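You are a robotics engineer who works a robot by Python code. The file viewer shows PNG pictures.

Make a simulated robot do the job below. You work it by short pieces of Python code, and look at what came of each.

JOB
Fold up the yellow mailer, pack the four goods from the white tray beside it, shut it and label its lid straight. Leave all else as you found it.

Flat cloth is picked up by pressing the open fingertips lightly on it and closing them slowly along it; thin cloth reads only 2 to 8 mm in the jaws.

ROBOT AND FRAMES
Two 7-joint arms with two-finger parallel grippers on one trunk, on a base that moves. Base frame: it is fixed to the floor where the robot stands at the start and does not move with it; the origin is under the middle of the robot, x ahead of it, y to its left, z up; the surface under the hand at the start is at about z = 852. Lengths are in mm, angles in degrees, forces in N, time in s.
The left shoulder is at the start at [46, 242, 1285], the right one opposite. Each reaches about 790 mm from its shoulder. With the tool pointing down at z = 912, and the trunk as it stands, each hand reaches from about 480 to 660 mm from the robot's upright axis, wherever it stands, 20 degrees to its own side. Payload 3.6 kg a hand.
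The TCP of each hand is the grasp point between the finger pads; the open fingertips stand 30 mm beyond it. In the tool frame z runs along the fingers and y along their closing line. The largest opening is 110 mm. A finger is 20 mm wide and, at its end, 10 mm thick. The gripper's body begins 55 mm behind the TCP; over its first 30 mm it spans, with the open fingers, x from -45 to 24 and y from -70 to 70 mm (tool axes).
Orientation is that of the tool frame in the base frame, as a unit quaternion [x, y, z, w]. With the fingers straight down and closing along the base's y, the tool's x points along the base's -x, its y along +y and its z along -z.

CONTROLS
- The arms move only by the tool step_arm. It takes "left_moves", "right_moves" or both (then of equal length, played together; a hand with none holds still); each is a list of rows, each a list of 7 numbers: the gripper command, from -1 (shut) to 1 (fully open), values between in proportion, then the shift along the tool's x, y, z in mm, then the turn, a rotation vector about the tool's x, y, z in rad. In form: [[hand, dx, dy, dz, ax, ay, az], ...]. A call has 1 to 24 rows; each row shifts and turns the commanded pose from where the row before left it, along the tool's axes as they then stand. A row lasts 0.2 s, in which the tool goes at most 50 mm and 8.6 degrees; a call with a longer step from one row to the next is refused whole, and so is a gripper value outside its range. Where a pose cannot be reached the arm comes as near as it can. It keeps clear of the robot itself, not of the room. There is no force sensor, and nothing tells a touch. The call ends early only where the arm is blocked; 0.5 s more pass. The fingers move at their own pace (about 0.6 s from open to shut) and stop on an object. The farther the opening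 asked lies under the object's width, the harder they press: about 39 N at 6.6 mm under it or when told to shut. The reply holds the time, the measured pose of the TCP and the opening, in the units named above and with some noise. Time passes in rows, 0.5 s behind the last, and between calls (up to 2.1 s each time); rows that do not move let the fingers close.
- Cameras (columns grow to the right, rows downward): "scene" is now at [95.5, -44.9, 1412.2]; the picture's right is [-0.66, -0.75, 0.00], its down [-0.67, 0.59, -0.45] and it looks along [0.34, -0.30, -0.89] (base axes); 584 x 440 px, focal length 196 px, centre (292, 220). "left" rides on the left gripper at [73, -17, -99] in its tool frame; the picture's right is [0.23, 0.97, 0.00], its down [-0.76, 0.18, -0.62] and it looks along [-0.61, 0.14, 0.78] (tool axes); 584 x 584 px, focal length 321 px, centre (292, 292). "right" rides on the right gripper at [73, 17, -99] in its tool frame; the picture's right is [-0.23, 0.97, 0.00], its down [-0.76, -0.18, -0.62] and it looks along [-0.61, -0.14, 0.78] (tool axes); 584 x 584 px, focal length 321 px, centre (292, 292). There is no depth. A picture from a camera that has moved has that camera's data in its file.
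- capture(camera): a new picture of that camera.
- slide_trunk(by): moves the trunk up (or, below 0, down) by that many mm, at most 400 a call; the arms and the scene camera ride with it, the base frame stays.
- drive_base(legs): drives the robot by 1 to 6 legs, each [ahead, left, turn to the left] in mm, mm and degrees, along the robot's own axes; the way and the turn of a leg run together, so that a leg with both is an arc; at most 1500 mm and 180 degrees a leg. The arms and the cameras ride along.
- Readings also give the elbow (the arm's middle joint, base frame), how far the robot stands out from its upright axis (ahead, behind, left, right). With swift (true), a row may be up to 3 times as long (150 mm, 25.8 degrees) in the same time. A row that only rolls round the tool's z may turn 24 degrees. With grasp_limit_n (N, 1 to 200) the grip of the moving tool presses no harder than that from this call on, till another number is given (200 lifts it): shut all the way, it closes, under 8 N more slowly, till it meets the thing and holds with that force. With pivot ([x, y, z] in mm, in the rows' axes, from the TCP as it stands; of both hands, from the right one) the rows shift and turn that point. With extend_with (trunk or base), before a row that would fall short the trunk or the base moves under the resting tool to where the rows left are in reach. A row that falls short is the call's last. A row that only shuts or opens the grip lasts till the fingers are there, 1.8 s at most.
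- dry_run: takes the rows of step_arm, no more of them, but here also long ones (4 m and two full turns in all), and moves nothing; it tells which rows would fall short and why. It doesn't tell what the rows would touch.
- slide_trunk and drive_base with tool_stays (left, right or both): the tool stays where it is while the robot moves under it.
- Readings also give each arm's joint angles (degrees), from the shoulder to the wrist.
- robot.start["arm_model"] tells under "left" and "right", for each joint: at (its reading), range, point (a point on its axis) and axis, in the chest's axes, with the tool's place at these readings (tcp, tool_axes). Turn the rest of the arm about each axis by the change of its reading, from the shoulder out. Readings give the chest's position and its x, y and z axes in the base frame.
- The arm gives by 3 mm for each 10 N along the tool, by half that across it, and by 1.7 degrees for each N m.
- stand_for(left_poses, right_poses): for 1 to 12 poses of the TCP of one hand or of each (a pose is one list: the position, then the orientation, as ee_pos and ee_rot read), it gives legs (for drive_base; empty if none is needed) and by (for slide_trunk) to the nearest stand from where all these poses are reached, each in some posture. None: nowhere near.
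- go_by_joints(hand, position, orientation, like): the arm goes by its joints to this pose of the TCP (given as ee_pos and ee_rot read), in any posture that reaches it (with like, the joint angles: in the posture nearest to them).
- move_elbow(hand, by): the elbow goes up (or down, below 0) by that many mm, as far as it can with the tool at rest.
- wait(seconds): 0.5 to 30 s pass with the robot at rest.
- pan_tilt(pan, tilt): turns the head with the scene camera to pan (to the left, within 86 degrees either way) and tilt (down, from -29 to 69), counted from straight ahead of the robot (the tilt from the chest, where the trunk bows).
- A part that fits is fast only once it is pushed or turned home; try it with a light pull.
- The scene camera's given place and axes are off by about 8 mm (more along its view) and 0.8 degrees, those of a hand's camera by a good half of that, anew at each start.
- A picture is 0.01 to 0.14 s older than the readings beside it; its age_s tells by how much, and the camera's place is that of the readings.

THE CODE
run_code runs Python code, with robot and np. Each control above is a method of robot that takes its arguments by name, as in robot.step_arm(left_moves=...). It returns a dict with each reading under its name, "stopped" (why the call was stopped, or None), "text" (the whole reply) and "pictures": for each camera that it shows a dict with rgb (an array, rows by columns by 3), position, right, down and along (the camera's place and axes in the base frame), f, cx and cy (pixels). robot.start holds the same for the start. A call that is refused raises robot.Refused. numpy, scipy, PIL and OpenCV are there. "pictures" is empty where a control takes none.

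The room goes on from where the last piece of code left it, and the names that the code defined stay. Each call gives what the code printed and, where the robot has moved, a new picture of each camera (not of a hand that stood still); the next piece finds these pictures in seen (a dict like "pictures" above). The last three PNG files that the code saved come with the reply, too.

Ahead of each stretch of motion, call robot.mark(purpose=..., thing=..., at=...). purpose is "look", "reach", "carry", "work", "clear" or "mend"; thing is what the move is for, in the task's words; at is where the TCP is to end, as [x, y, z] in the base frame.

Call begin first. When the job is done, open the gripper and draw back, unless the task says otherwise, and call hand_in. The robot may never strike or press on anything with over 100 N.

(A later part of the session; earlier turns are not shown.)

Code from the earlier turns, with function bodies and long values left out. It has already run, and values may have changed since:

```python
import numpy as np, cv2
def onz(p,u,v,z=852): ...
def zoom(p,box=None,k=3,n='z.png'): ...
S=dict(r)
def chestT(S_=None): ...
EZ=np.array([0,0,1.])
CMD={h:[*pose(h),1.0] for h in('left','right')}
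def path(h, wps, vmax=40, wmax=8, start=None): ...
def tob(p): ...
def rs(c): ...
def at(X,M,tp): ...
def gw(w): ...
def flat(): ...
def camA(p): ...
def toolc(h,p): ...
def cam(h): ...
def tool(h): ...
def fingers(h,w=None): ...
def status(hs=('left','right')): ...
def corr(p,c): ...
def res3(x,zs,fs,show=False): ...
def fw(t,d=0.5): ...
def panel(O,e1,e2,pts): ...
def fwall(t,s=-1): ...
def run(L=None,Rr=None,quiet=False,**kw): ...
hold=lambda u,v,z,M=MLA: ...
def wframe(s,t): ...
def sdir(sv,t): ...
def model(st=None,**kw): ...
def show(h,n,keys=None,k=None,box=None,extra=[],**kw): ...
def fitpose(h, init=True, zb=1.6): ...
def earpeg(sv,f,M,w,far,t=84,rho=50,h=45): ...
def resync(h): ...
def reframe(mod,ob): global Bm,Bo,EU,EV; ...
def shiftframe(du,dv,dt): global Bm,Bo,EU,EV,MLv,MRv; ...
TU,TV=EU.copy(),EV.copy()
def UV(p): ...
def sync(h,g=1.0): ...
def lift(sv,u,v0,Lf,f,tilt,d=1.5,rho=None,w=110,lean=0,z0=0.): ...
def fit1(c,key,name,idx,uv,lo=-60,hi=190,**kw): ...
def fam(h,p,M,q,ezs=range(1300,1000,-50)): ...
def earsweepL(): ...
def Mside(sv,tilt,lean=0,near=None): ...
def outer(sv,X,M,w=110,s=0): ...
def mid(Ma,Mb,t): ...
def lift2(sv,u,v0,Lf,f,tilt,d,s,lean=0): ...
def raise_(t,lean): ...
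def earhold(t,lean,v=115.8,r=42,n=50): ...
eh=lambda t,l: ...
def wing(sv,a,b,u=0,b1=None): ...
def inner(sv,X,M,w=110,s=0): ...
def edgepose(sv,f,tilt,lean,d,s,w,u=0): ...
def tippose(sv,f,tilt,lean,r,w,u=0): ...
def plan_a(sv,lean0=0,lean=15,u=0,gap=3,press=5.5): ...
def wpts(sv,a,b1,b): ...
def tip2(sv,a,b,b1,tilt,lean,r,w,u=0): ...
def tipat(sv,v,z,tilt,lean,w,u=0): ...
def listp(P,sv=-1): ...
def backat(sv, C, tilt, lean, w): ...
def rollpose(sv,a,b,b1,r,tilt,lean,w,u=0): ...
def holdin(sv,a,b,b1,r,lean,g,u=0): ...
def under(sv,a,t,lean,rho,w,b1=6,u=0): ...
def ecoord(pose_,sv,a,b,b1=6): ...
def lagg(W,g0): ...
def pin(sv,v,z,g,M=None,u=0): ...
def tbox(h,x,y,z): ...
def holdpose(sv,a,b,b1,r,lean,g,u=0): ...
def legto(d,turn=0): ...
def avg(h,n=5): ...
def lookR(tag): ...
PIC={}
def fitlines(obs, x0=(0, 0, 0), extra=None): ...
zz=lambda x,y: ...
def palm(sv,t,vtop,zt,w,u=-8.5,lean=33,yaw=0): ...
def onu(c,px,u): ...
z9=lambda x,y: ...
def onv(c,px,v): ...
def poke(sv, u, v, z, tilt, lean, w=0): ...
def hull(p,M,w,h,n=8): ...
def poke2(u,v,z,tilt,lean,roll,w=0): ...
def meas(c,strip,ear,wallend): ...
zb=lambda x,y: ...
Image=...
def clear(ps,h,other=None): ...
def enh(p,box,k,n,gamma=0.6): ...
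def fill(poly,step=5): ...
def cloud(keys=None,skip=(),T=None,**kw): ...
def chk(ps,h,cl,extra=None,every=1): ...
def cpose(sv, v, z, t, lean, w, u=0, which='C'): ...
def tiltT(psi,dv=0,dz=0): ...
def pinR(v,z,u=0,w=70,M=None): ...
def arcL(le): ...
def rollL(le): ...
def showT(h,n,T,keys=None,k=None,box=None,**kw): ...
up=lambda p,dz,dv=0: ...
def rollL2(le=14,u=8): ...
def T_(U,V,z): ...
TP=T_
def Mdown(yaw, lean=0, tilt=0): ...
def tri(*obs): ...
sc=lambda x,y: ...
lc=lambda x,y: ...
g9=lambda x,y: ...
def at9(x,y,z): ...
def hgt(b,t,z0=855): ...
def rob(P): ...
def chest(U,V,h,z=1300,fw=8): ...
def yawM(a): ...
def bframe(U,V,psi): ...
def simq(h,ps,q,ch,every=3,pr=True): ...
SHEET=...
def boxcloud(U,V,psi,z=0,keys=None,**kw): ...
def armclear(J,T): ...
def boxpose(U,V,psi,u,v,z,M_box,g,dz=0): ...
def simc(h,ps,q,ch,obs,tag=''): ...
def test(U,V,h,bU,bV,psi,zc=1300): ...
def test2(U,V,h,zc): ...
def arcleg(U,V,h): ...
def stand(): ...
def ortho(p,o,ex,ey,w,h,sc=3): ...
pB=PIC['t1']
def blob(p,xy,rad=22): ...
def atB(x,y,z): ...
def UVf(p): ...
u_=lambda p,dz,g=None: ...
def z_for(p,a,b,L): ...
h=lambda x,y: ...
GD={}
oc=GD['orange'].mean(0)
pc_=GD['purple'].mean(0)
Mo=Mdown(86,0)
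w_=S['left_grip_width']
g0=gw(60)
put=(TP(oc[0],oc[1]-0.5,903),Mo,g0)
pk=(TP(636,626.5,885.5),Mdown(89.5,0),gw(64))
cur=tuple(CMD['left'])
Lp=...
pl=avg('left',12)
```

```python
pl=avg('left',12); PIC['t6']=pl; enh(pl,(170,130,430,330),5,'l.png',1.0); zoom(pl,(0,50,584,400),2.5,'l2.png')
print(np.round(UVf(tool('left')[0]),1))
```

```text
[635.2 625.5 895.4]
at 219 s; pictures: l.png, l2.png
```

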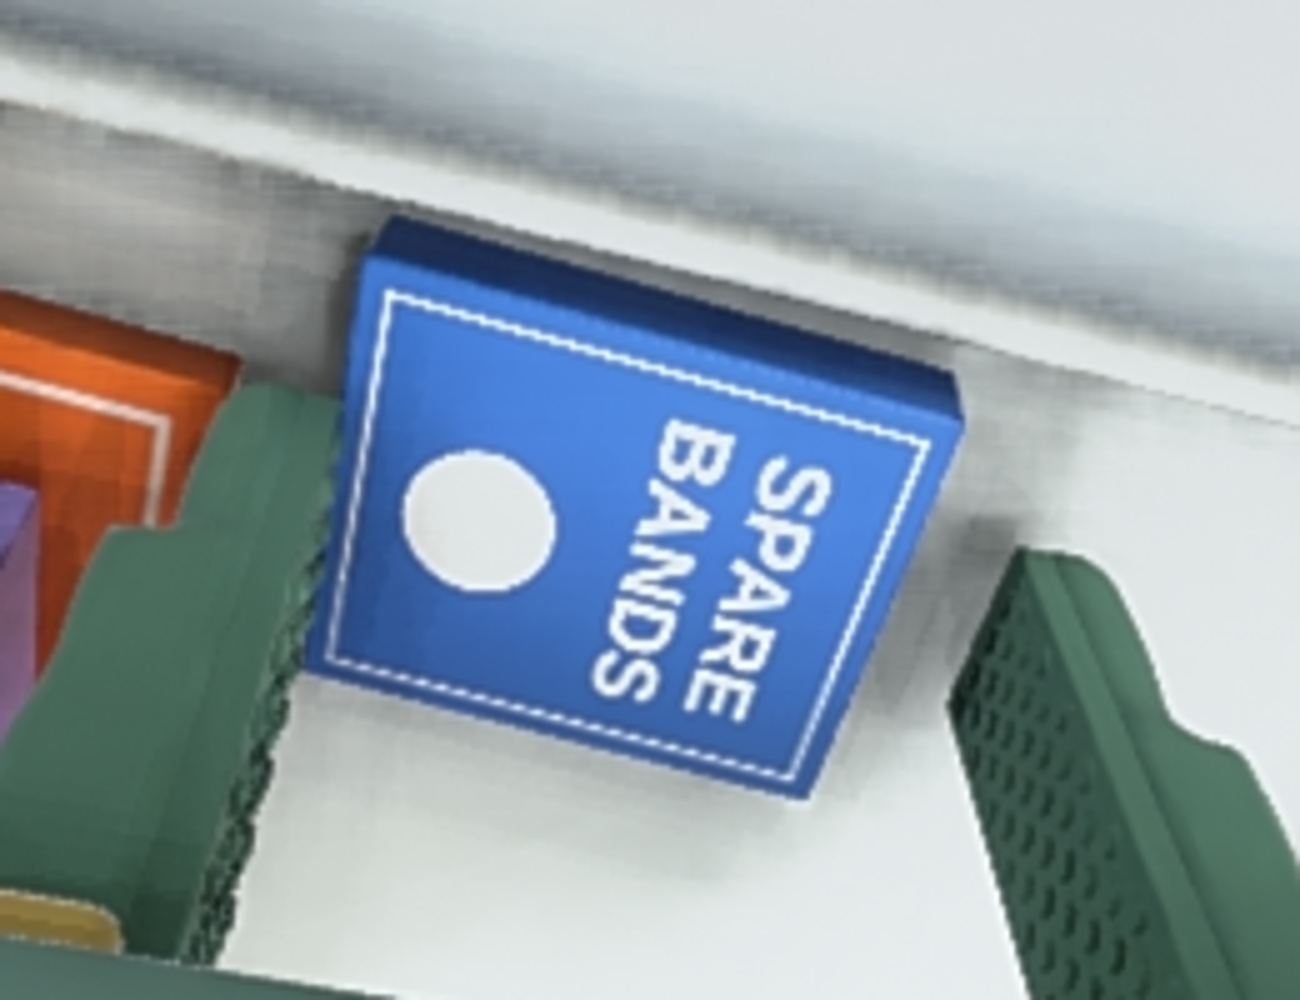

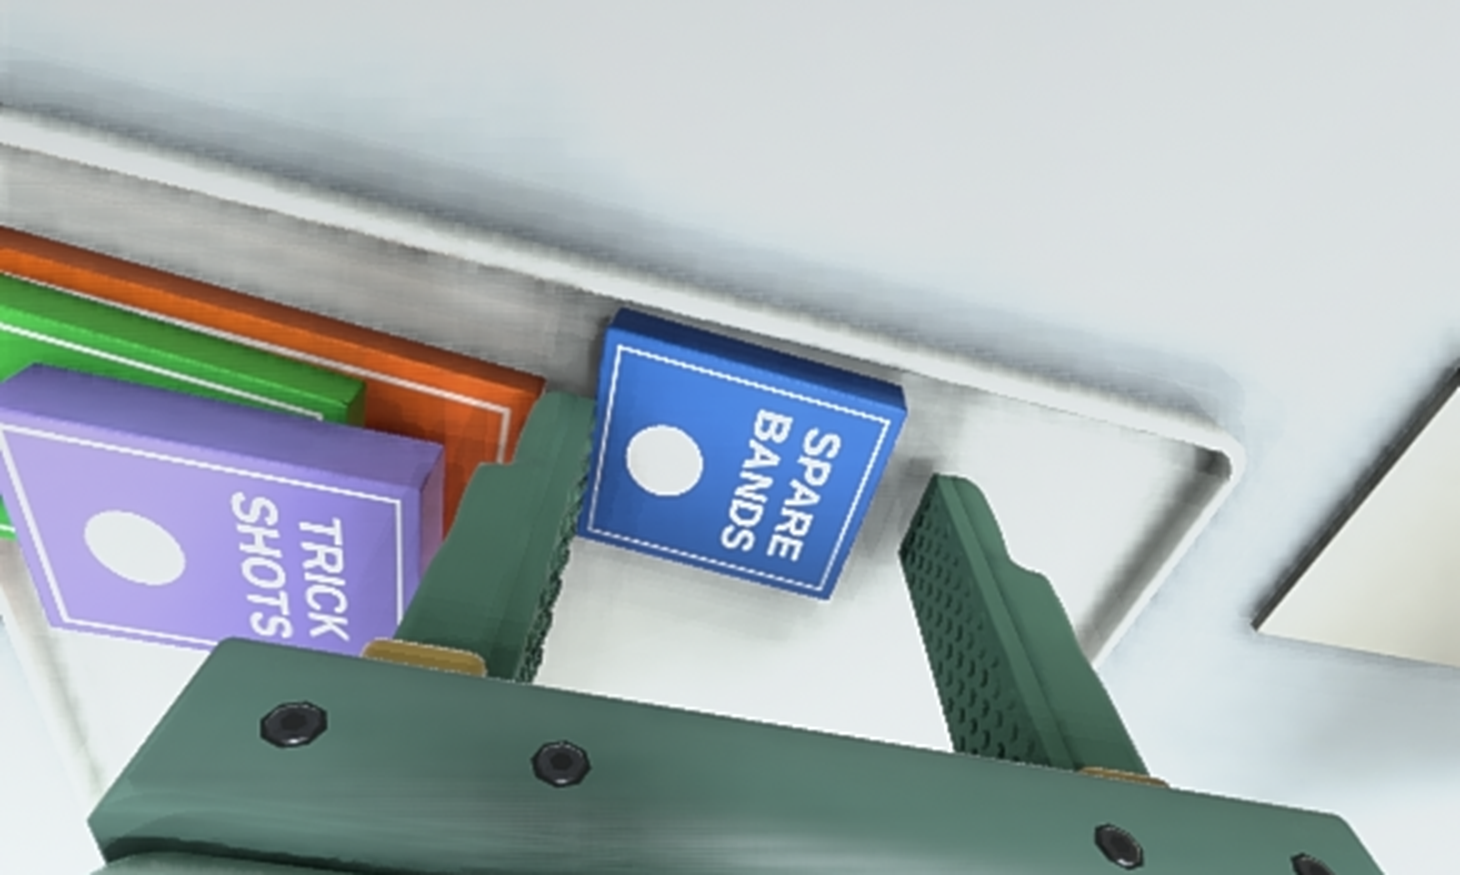

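```python
fr=[cam('left') for i in range(10)]
ref=pl['rgb'].astype(float)
print([round(np.abs(f['rgb'][150:320,100:400].astype(float)-ref[150:320,100:400]).mean(),1) for f in fr],[round(f.get('age_s',-1),2) for f in fr], S.get('clock'))
e5=lambda x,y:(170+x/5,130+y/5)
zt=z_for(pl,e5(365,255),e5(963,420),54.8); zb=z_for(pl,e5(397,215),e5(952,373),54.8); print('blue top',zt,'bottom',zb)
p_,M_=tool('left')
for n,xy,z in [('blue far R',e5(365,255),zt),('blue far L',e5(305,665),zt),('blue near R',e5(963,420),zt),('orange corner top',e5(235,385),859),('orange corner bot',e5(240,357),zb)]:
    P=onz(pl,*xy,z); print(n,np.round(UVf(P),1),np.round(M_.T@(P-p_),1))
for n,xy in [('pad corner',e5(338,400)),('back',e5(245,383)),('near pad',e5(1020,548))]:
    P=onz(pl,*xy,p_[2]-30); print(n,np.round(M_.T@(P-p_),1))
```

```text
[np.float64(4.0), np.float64(6.4), np.float64(1.3), np.float64(1.9), np.float64(7.7), np.float64(1.0), np.float64(5.5), np.float64(12.1), np.float64(2.7), np.float64(6.7)] [0.04, 0.04, 0.04, 0.04, 0.04, 0.04, 0.04, 0.04, 0.04, 0.04] 217.7
blue top 865.900000000007 bottom 853.2000000000041
blue far R [667.  602.1 865.9] [ 23.4 -32.   29.3]
blue far L [667.6 644.8 865.9] [-19.4 -32.4  29.4]
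blue near R [612.2 605.2 865.9] [20.6 22.7 29.5]
orange corner top [677.8 619.6 859. ] [  5.8 -42.7  36.2]
orange corner bot [678.3 619.4 853.2] [  6.  -43.3  42. ]
pad corner [  9.5 -32.7  29.9]
back [  9.3 -41.   29.8]
near pad [ 9.2 33.  30.1]
at 219 s; pictures: none, as the robot has not moved
```

```python
ims=[f['rgb'][140:320,120:400] for f in fr[:9]]
Image.fromarray(np.vstack([np.hstack(ims[i*3:i*3+3]) for i in range(3)])).resize((1470,945),Image.LANCZOS).save('/tmp/a.png')
print([round(f['rgb'].mean(),1) for f in fr])
```

```text
[np.float64(163.2), np.float64(160.5), np.float64(169.2), np.float64(165.8), np.float64(159.0), np.float64(166.9), np.float64(174.1), np.float64(181.7), np.float64(170.9), np.float64(175.5)]
at 219 s; pictures: a.png
```

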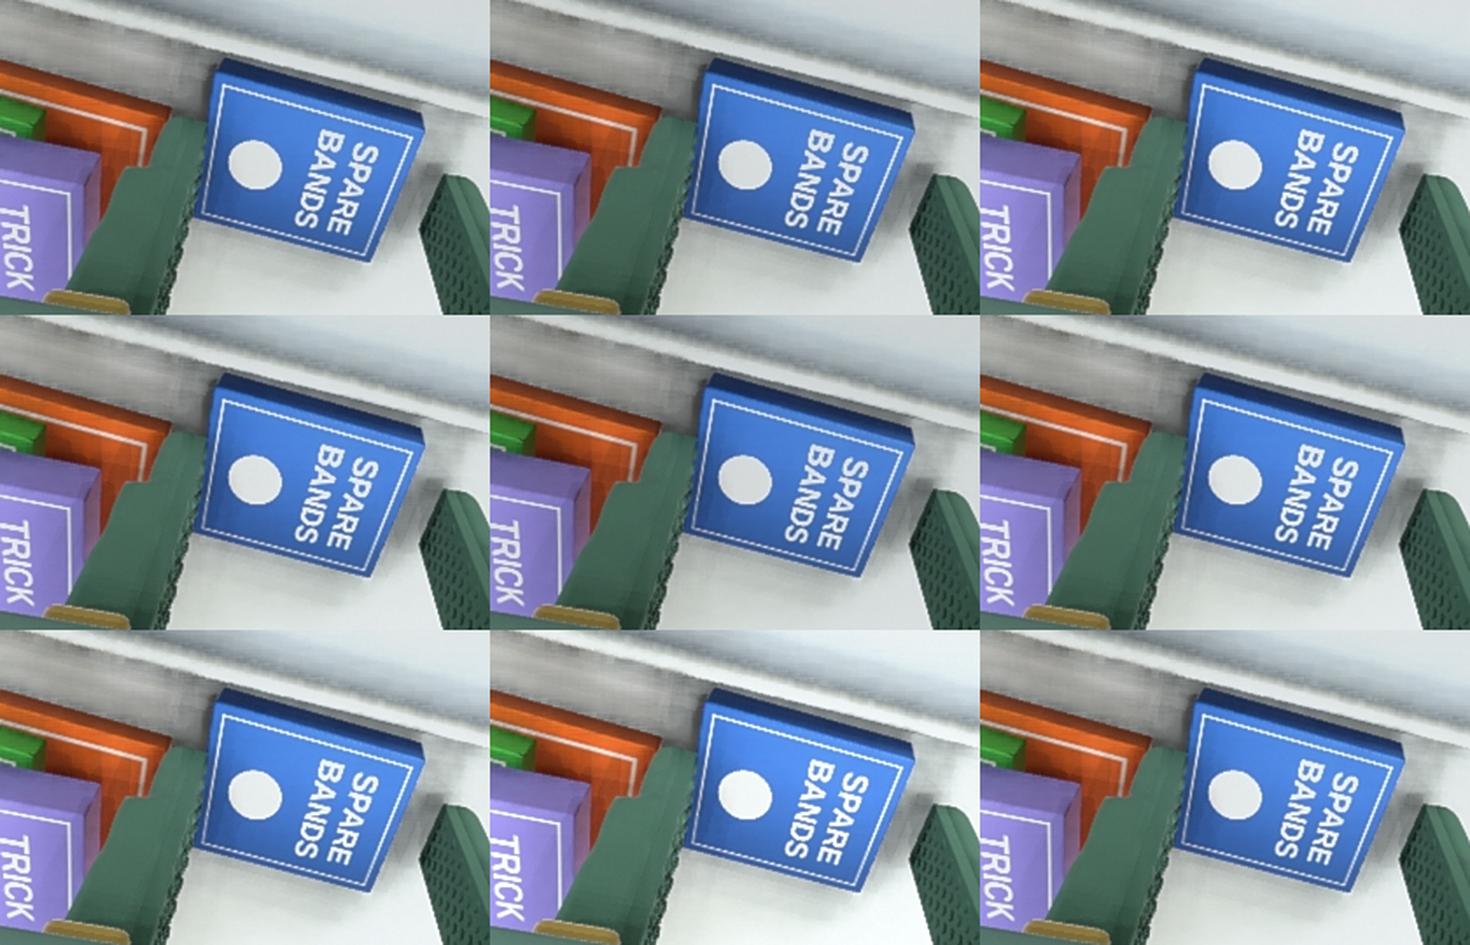

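```python
cur=tuple(CMD['left']); TUa=np.array(TU)
a=(cur[0]+2.2*TUa+0.8*EZ,cur[1],cur[2]); b=(cur[0]+2.2*TUa-5.5*EZ,cur[1],cur[2])
run(L=[a,u_(b,2),b,u_(b,0,gw(51))])
pl=cam('left'); zoom(pl,(0,50,584,400),2.5,'l2.png')
print(np.round(UVf(tool('left')[0]),1))
```

```text
left tcp [355.5 784.1  39.6] err [ 0.9 -2.3  1.8] rd [-0.  -2.9  2.8] ang 0.3 w 51.3 elb [ 477.  824. 1216.] q [  66   63  -90   76 -118   74  -53]
[639.5 624.4 891.8]
at 220 s; pictures: scene, left, l2.png
```

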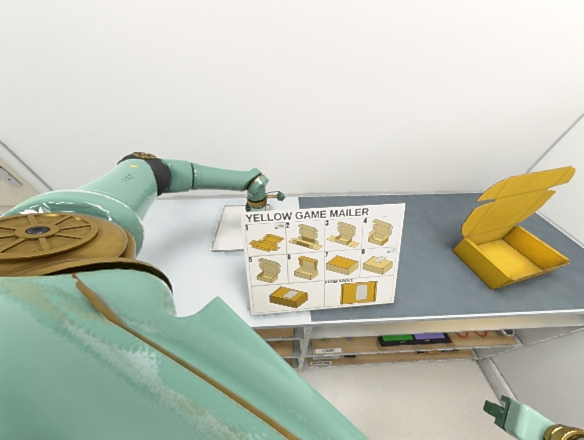

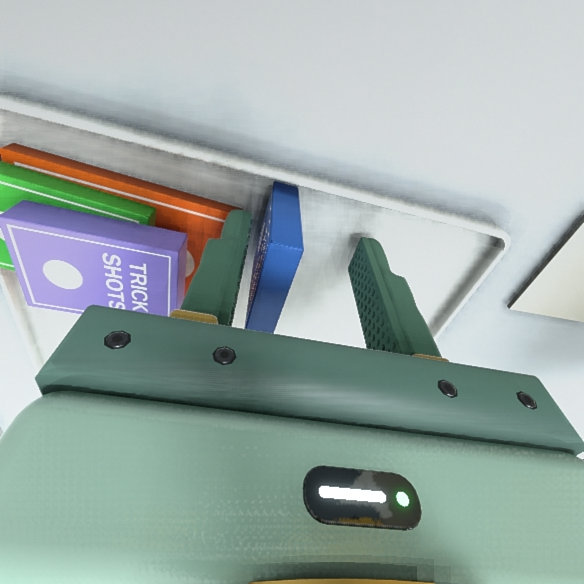

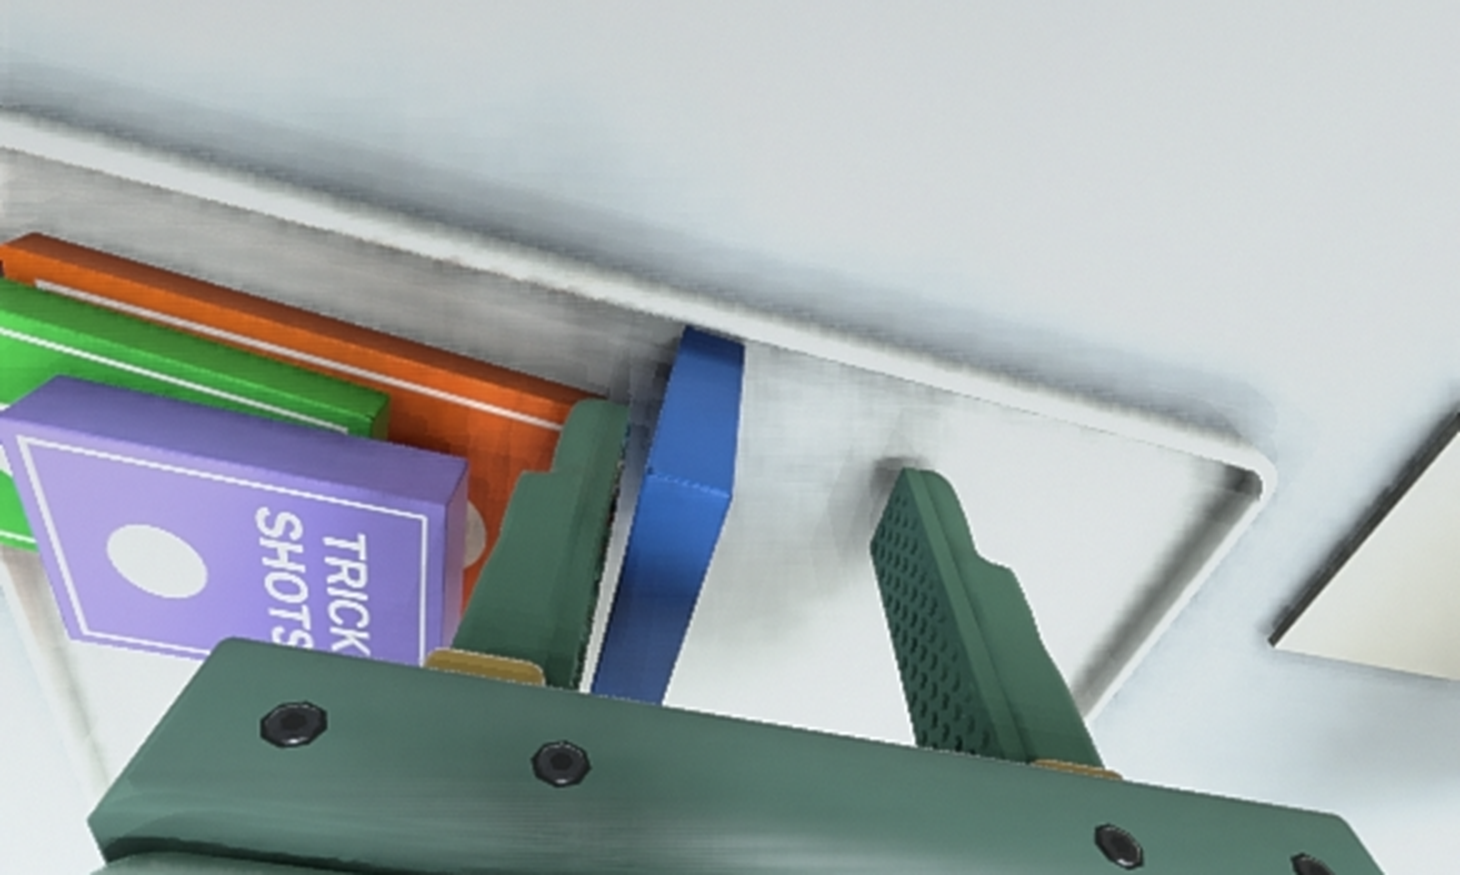

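```python
pl=avg('left',8); PIC['t7']=pl; enh(pl,(170,130,430,350),5,'l.png',0.8); zoom(pl,(0,50,584,400),2.5,'l2.png')
print(np.round(UVf(tool('left')[0]),1), np.round(UVf(CMD['left'][0]),1))
ps_=avg('scene',8); enh(ps_,(200,150,300,260),10,'s.png',1.2)
```

```text
[639.5 624.5 891.9] [638.2 626.5 890. ]
at 221 s; pictures: l.png, l2.png, s.png
```

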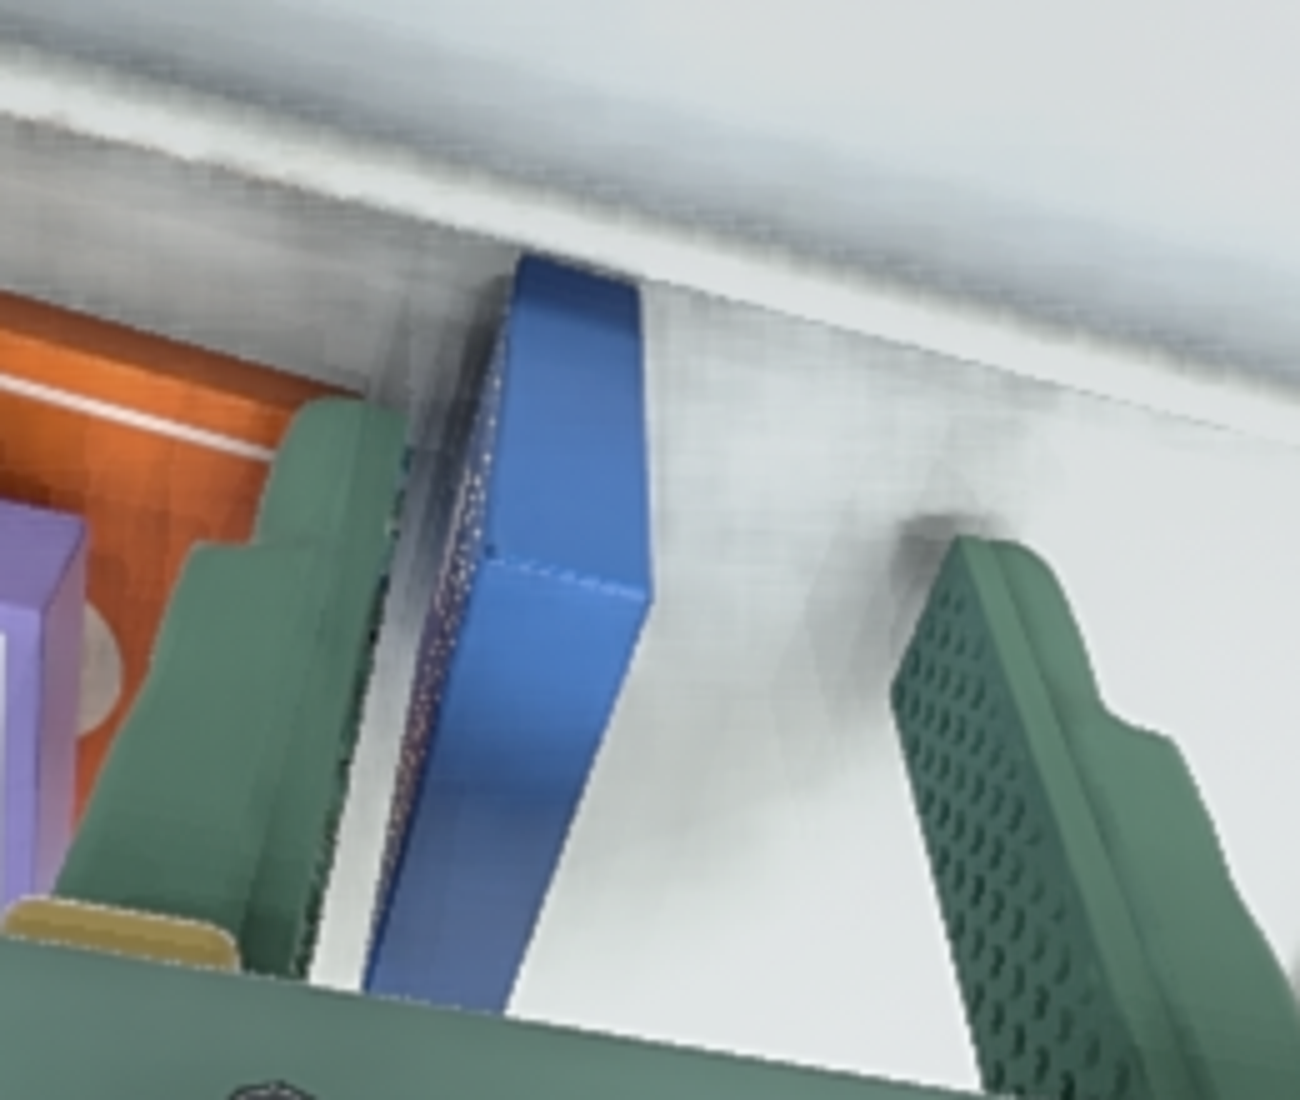

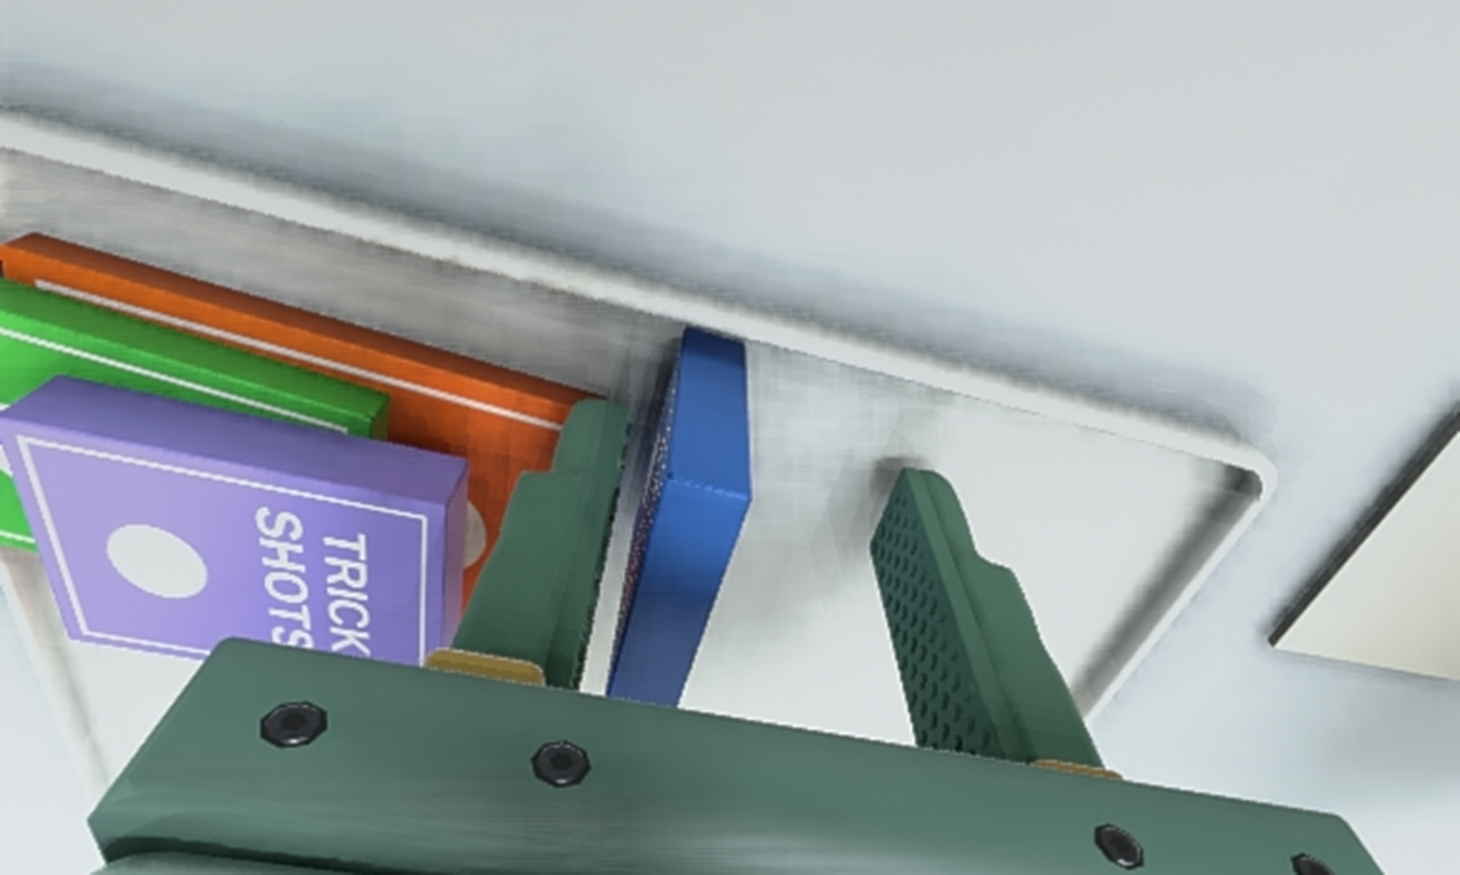

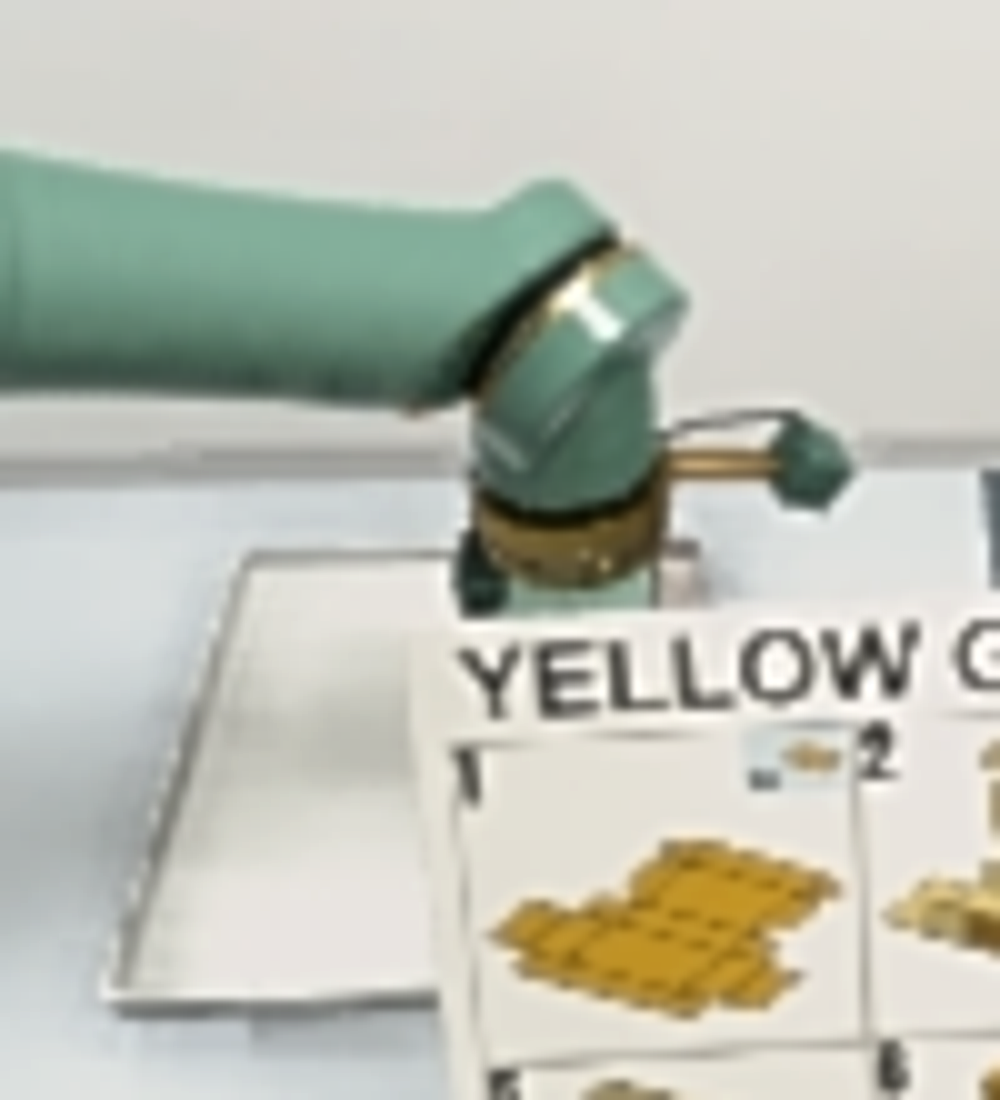

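```python
p5,p6,p7=PIC['t5'],PIC['t6'],PIC['t7']
def W_(p,x,y,z,y0=0): return np.round(UVf(onz(p,x/2.5,y/2.5+y0,z)),1)
print('t5 orange',W_(p5,1057,465,861),W_(p5,527,335,861),'green',W_(p5,1003,527,871),W_(p5,571,430,871),'purple',W_(p5,985,569,886),W_(p5,598,490,886),W_(p5,570,710,886),W_(p5,891,767,886))
print('len',z_for(p5,h(527,335),h(1057,465),99.3),z_for(p5,h(571,430),h(1003,527),79.5),z_for(p5,h(598,490),h(985,569),64.8))
print('t6 orange',W_(p6,540,393,861,50),'green',W_(p6,352,405,871,50),'purple',W_(p6,420,490,886,50),W_(p6,50,623,886,50))
print('t7 orange far',W_(p7,0,247,861,50),'green',W_(p7,375,420,871,50),'purple',W_(p7,447,505,886,50),W_(p7,0,422,886,50),W_(p7,70,637,886,50),'dot',W_(p7,487,535,861,50))
print('blue base',W_(p7,688,326,853,50),W_(p7,744,342,853,50),'top',W_(p7,668,478,908,50),W_(p7,750,497,908,50))
zoom(p5,(150,100,584,350),3.3,'a.png'); zoom(p6,(0,100,434,350),3.3,'b.png')
```

```text
t5 orange [678.6 620.  861. ] [776.8 613.2 861. ] green [688.3 629.5 871. ] [767.5 624.5 871. ] purple [695.  631.3 886. ] [760.8 627.9 886. ] [763.6 673.  886. ] [698.  677.3 886. ]
len 859.8000000000056 870.7000000000081 888.000000000012
t6 orange [677.9 618.8 861. ] green [708.1 623.2 871. ] purple [692.4 628.  886. ] [760.3 672.6 886. ]
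t7 orange far [768.9 610.4 861. ] green [707.7 622.5 871. ] purple [691.6 626.7 886. ] [757.7 626.8 886. ] [759.6 671.5 886. ] dot [690.2 649.6 861. ]
blue base [658.  601.2 853. ] [647.4 601.8 853. ] top [658.2 601.  908. ] [647.3 601.4 908. ]
at 221 s; pictures: a.png, b.png
```

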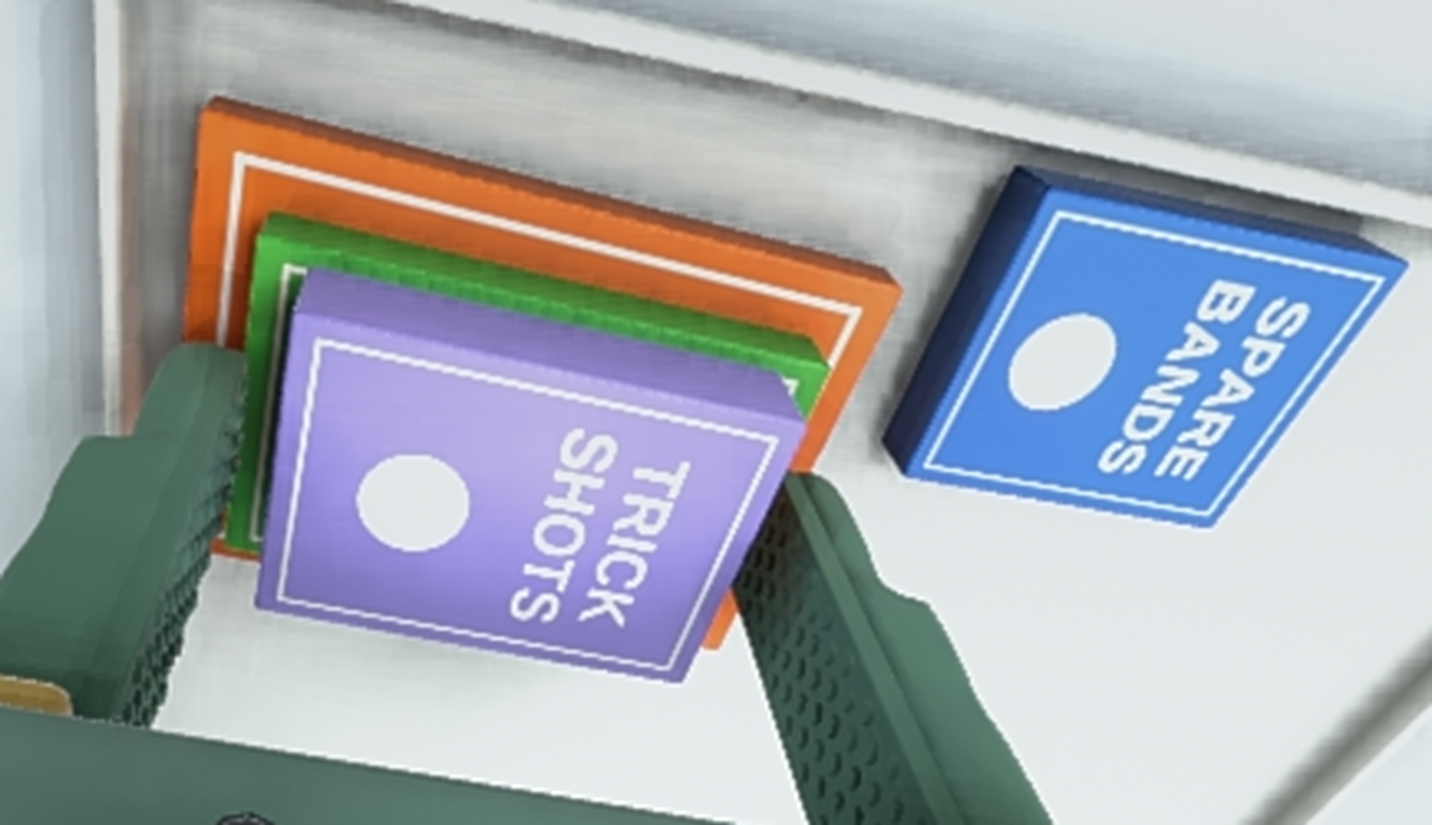

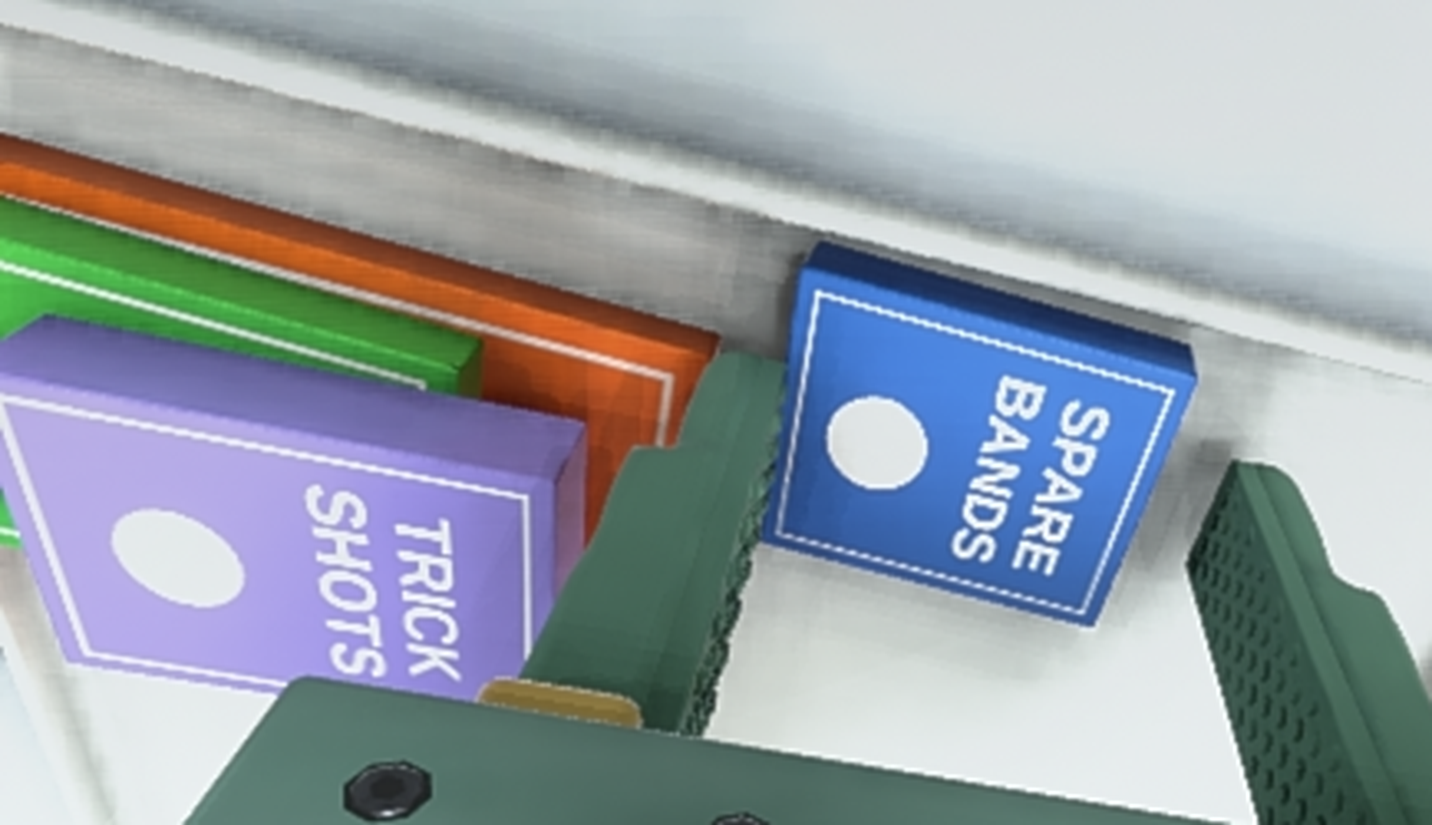

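```python
Mb=CMD['left'][1]; g0=gw(51)
W=[(TP(638.2,626,897),Mb,g0),(TP(638,625,915),Mb,g0),(TP(637,624,929),Mb,g0),(TP(630,624,930),Mb,g0),(TP(624,624,930),Mb,g0),(TP(619,624,930),Mb,g0),(TP(616,624,930),Mb,g0)]
robot.mark(purpose="mend",thing="blue spare bands box: lay it flat again",at=[float(x) for x in W[-1][0]])
run(L=W)
```

```text
left tcp [331.6 786.7  78.1] err [-0.7 -1.4  0.3] rd [-1.  -2.2 -0.4] ang 0.4 w 51.1 elb [ 477.  848. 1234.] q [  70   68  -90   88 -121   80  -49]
at 222 s; pictures: scene, left
```

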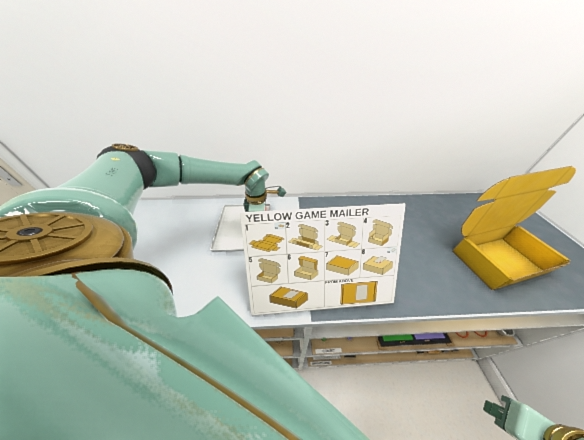

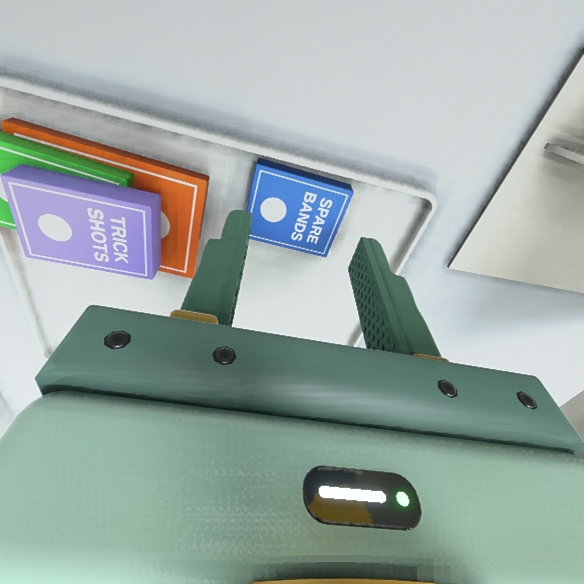

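```python
pl=avg('left',10); PIC['t8']=pl; enh(pl,(0,100,380,300),4,'l.png',1.0)
def quad(p,c,z,tag=''):
    P=np.array([UVf(onz(p,x,y,z)) for x,y in c]); e=np.roll(P,-1,0)-P
    print(tag,np.round(P.mean(0),1),np.round(P[:,:2],1).tolist(),np.round(np.linalg.norm(e,axis=1),1),np.round(np.degrees(np.arctan2(e[:,1],e[:,0])),1)); return P
def colquad(p,seed,tol=45):
    a=p['rgb'].astype(float); c=a[int(seed[1]),int(seed[0])]
    m=(np.linalg.norm(a-c,axis=2)<tol).astype(np.uint8); m=cv2.morphologyEx(m,cv2.MORPH_CLOSE,np.ones((5,5)))
    n,lab=cv2.connectedComponents(m); mm=(lab==lab[int(seed[1]),int(seed[0])]).astype(np.uint8)
    cs,_=cv2.findContours(mm,cv2.RETR_EXTERNAL,cv2.CHAIN_APPROX_NONE); hh=cv2.convexHull(max(cs,key=len))
    return cv2.approxPolyDP(hh,4,True)[:,0]+0.5
c=colquad(pl,(290,185)); print(c); Pb=quad(pl,c,864.5,'blue')
```

```text
[[257.5 165.5]
 [352.5 192.5]
 [323.5 254.5]
 [251.5 236.5]
 [249.5 204.5]]
blue [622.6 625.8 864.5] [[643.4, 603.4], [590.3, 606.2], [594.5, 648.2], [640.4, 645.5], [644.5, 625.6]] [53.3 42.3 46.  20.3 22.2] [177.   84.3  -3.4 -78.5 -92.7]
at 222 s; pictures: l.png
```

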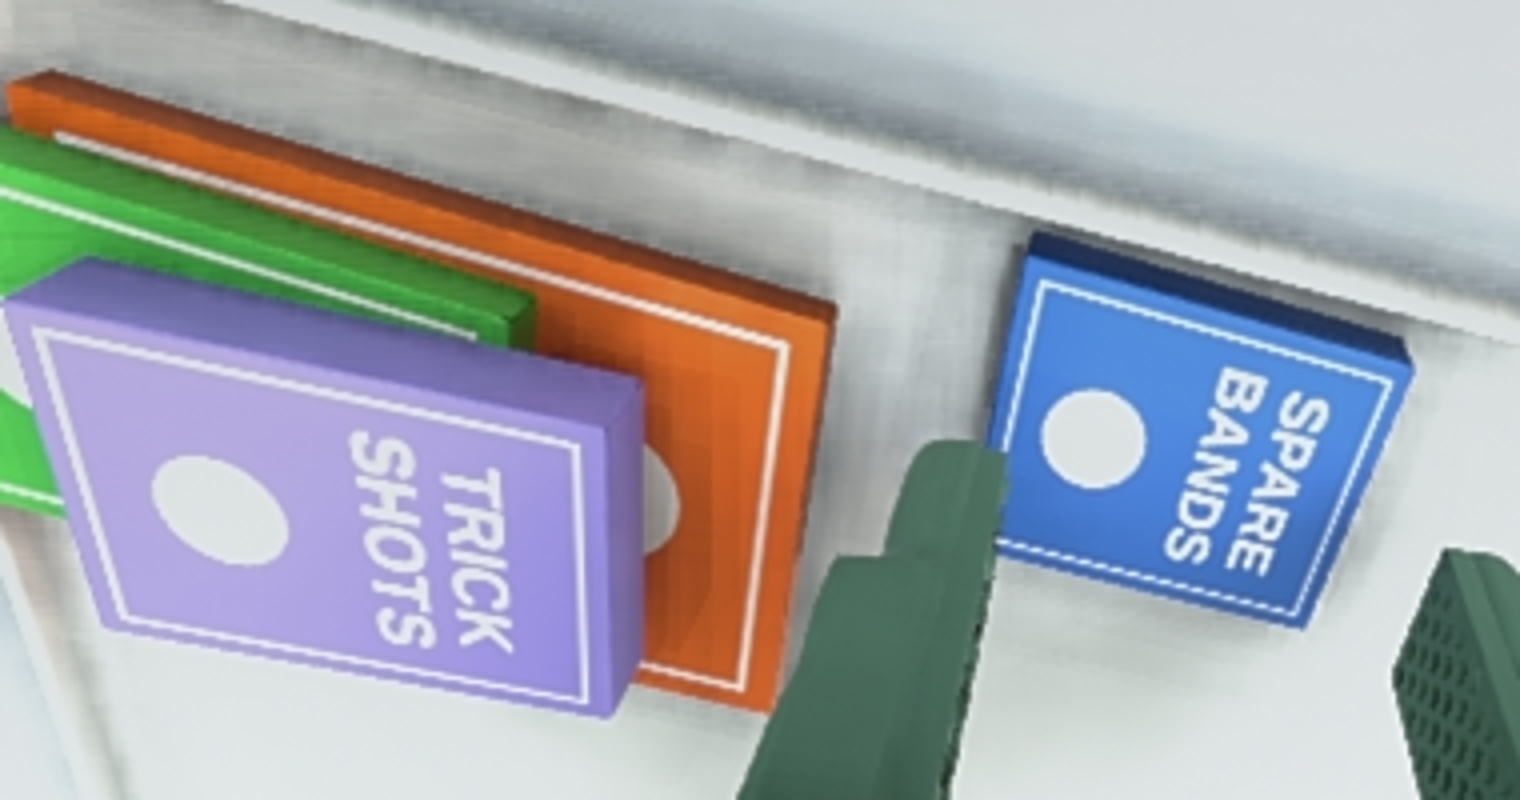

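```python
e4=lambda x,y:(x/4,100+y/4)
zp=z_for(pl,e4(3,302),e4(605,427),64.8); zf=z_for(pl,e4(1033,231),e4(1404,337),54.8); zbt=z_for(pl,e4(1027,254),e4(1414,369),54.8); print(zp,zf,zbt)
Pp=quad(pl,[e4(3,302),e4(605,427),e4(610,718),e4(103,628)],zp,'purple')
pk=(TP(617.5,626,885.5),Mdown(87,0),gw(71))
Lp=path('left',[(TP(617,625.5,918),pk[1],gw(71)),u_(pk,16),u_(pk,5),pk])
robot.mark(purpose="reach",thing="blue spare bands box",at=[float(x) for x in pk[0]])
run(L=Lp+[u_(pk,0,gw(50.5))])
pl=avg('left',6); PIC['t9']=pl
```

```text
891.2000000000128 852.2000000000039 863.0000000000064
purple [722.2 646.8 891.2] [[753.9, 624.3], [689.1, 624.8], [690.4, 669.5], [755.3, 668.8]] [64.8 44.7 64.9 44.5] [179.6  88.3  -0.6 -91.9]
left tcp [333.4 787.9  32.5] err [-0.7 -1.8 -0.8] rd [ 0.1 -1.4 -1. ] ang 0.3 w 53.2 elb [ 473.  835. 1218.] q [  65   64  -91   82 -120   73  -51]
at 224 s; pictures: scene, left
```

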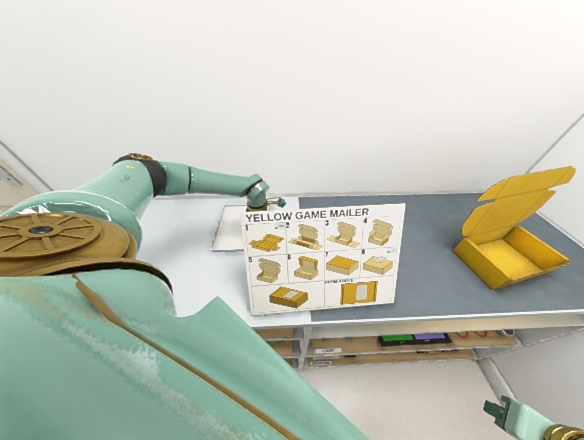

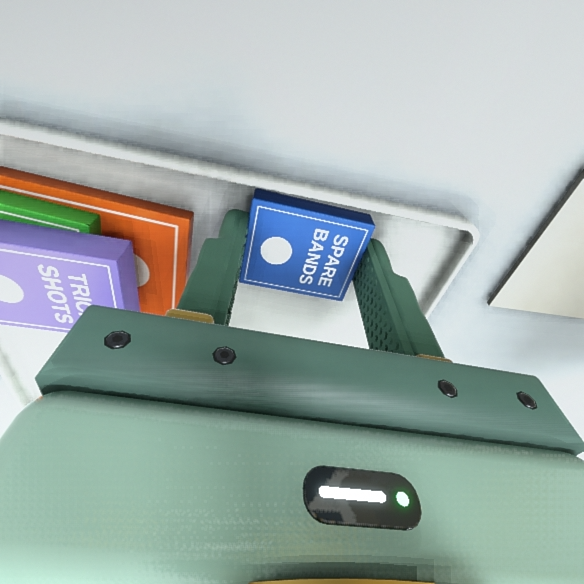

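```python
p8,p9=PIC['t8'],PIC['t9']
for n,a,b in [('purple near R top',e4(605,427),(108,256)),('purple near R bot',e4(641,380),(133,240)),('green top',e4(510,318),(88,222)),('green bot',e4(535,295),(100,214)),('orange',e4(830,322),(190,217))]:
    X,res=tri((p8,*a),(p9,*b)); print(n,np.round(UVf(X),1),res)
g0=gw(50.5); cur=tuple(CMD['left']); Mo2=Mdown(89.5,0)
Lp=path('left',[u_(cur,12),(TP(620,628,925),cur[1],g0),(TP(640,632,946),cur[1],g0),(TP(700,643,946),Mo2,g0),(TP(723,647,940),Mo2,g0)],vmax=36)
robot.mark(purpose="carry",thing="blue spare bands box, onto the pile",at=[float(x) for x in TP(723,647,923)])
run(L=Lp)
pl=avg('left',8); PIC['t10']=pl; enh(pl,(130,70,480,330),4,'l.png',1.0)
```

```text
purple near R top [690.7 624.3 889.7] [1.7 1.7]
purple near R bot [693.2 630.9 864.7] [0. 0.]
green top [709.6 624.6 866.6] [0.6 0.6]
green bot [710.2 625.9 855.5] [0.2 0.2]
orange [670.8 621.8 852.6] [0.4 0.4]
left tcp [441.3 790.2  89.1] err [-0.4 -0.8  1.3] rd [ 0.1 -2.   1.5] ang 0.1 w 53.2 elb [ 491.  789. 1228.] q [  73   57  -88   52 -114   84  -77]
at 226 s; pictures: scene, left, l.png
```

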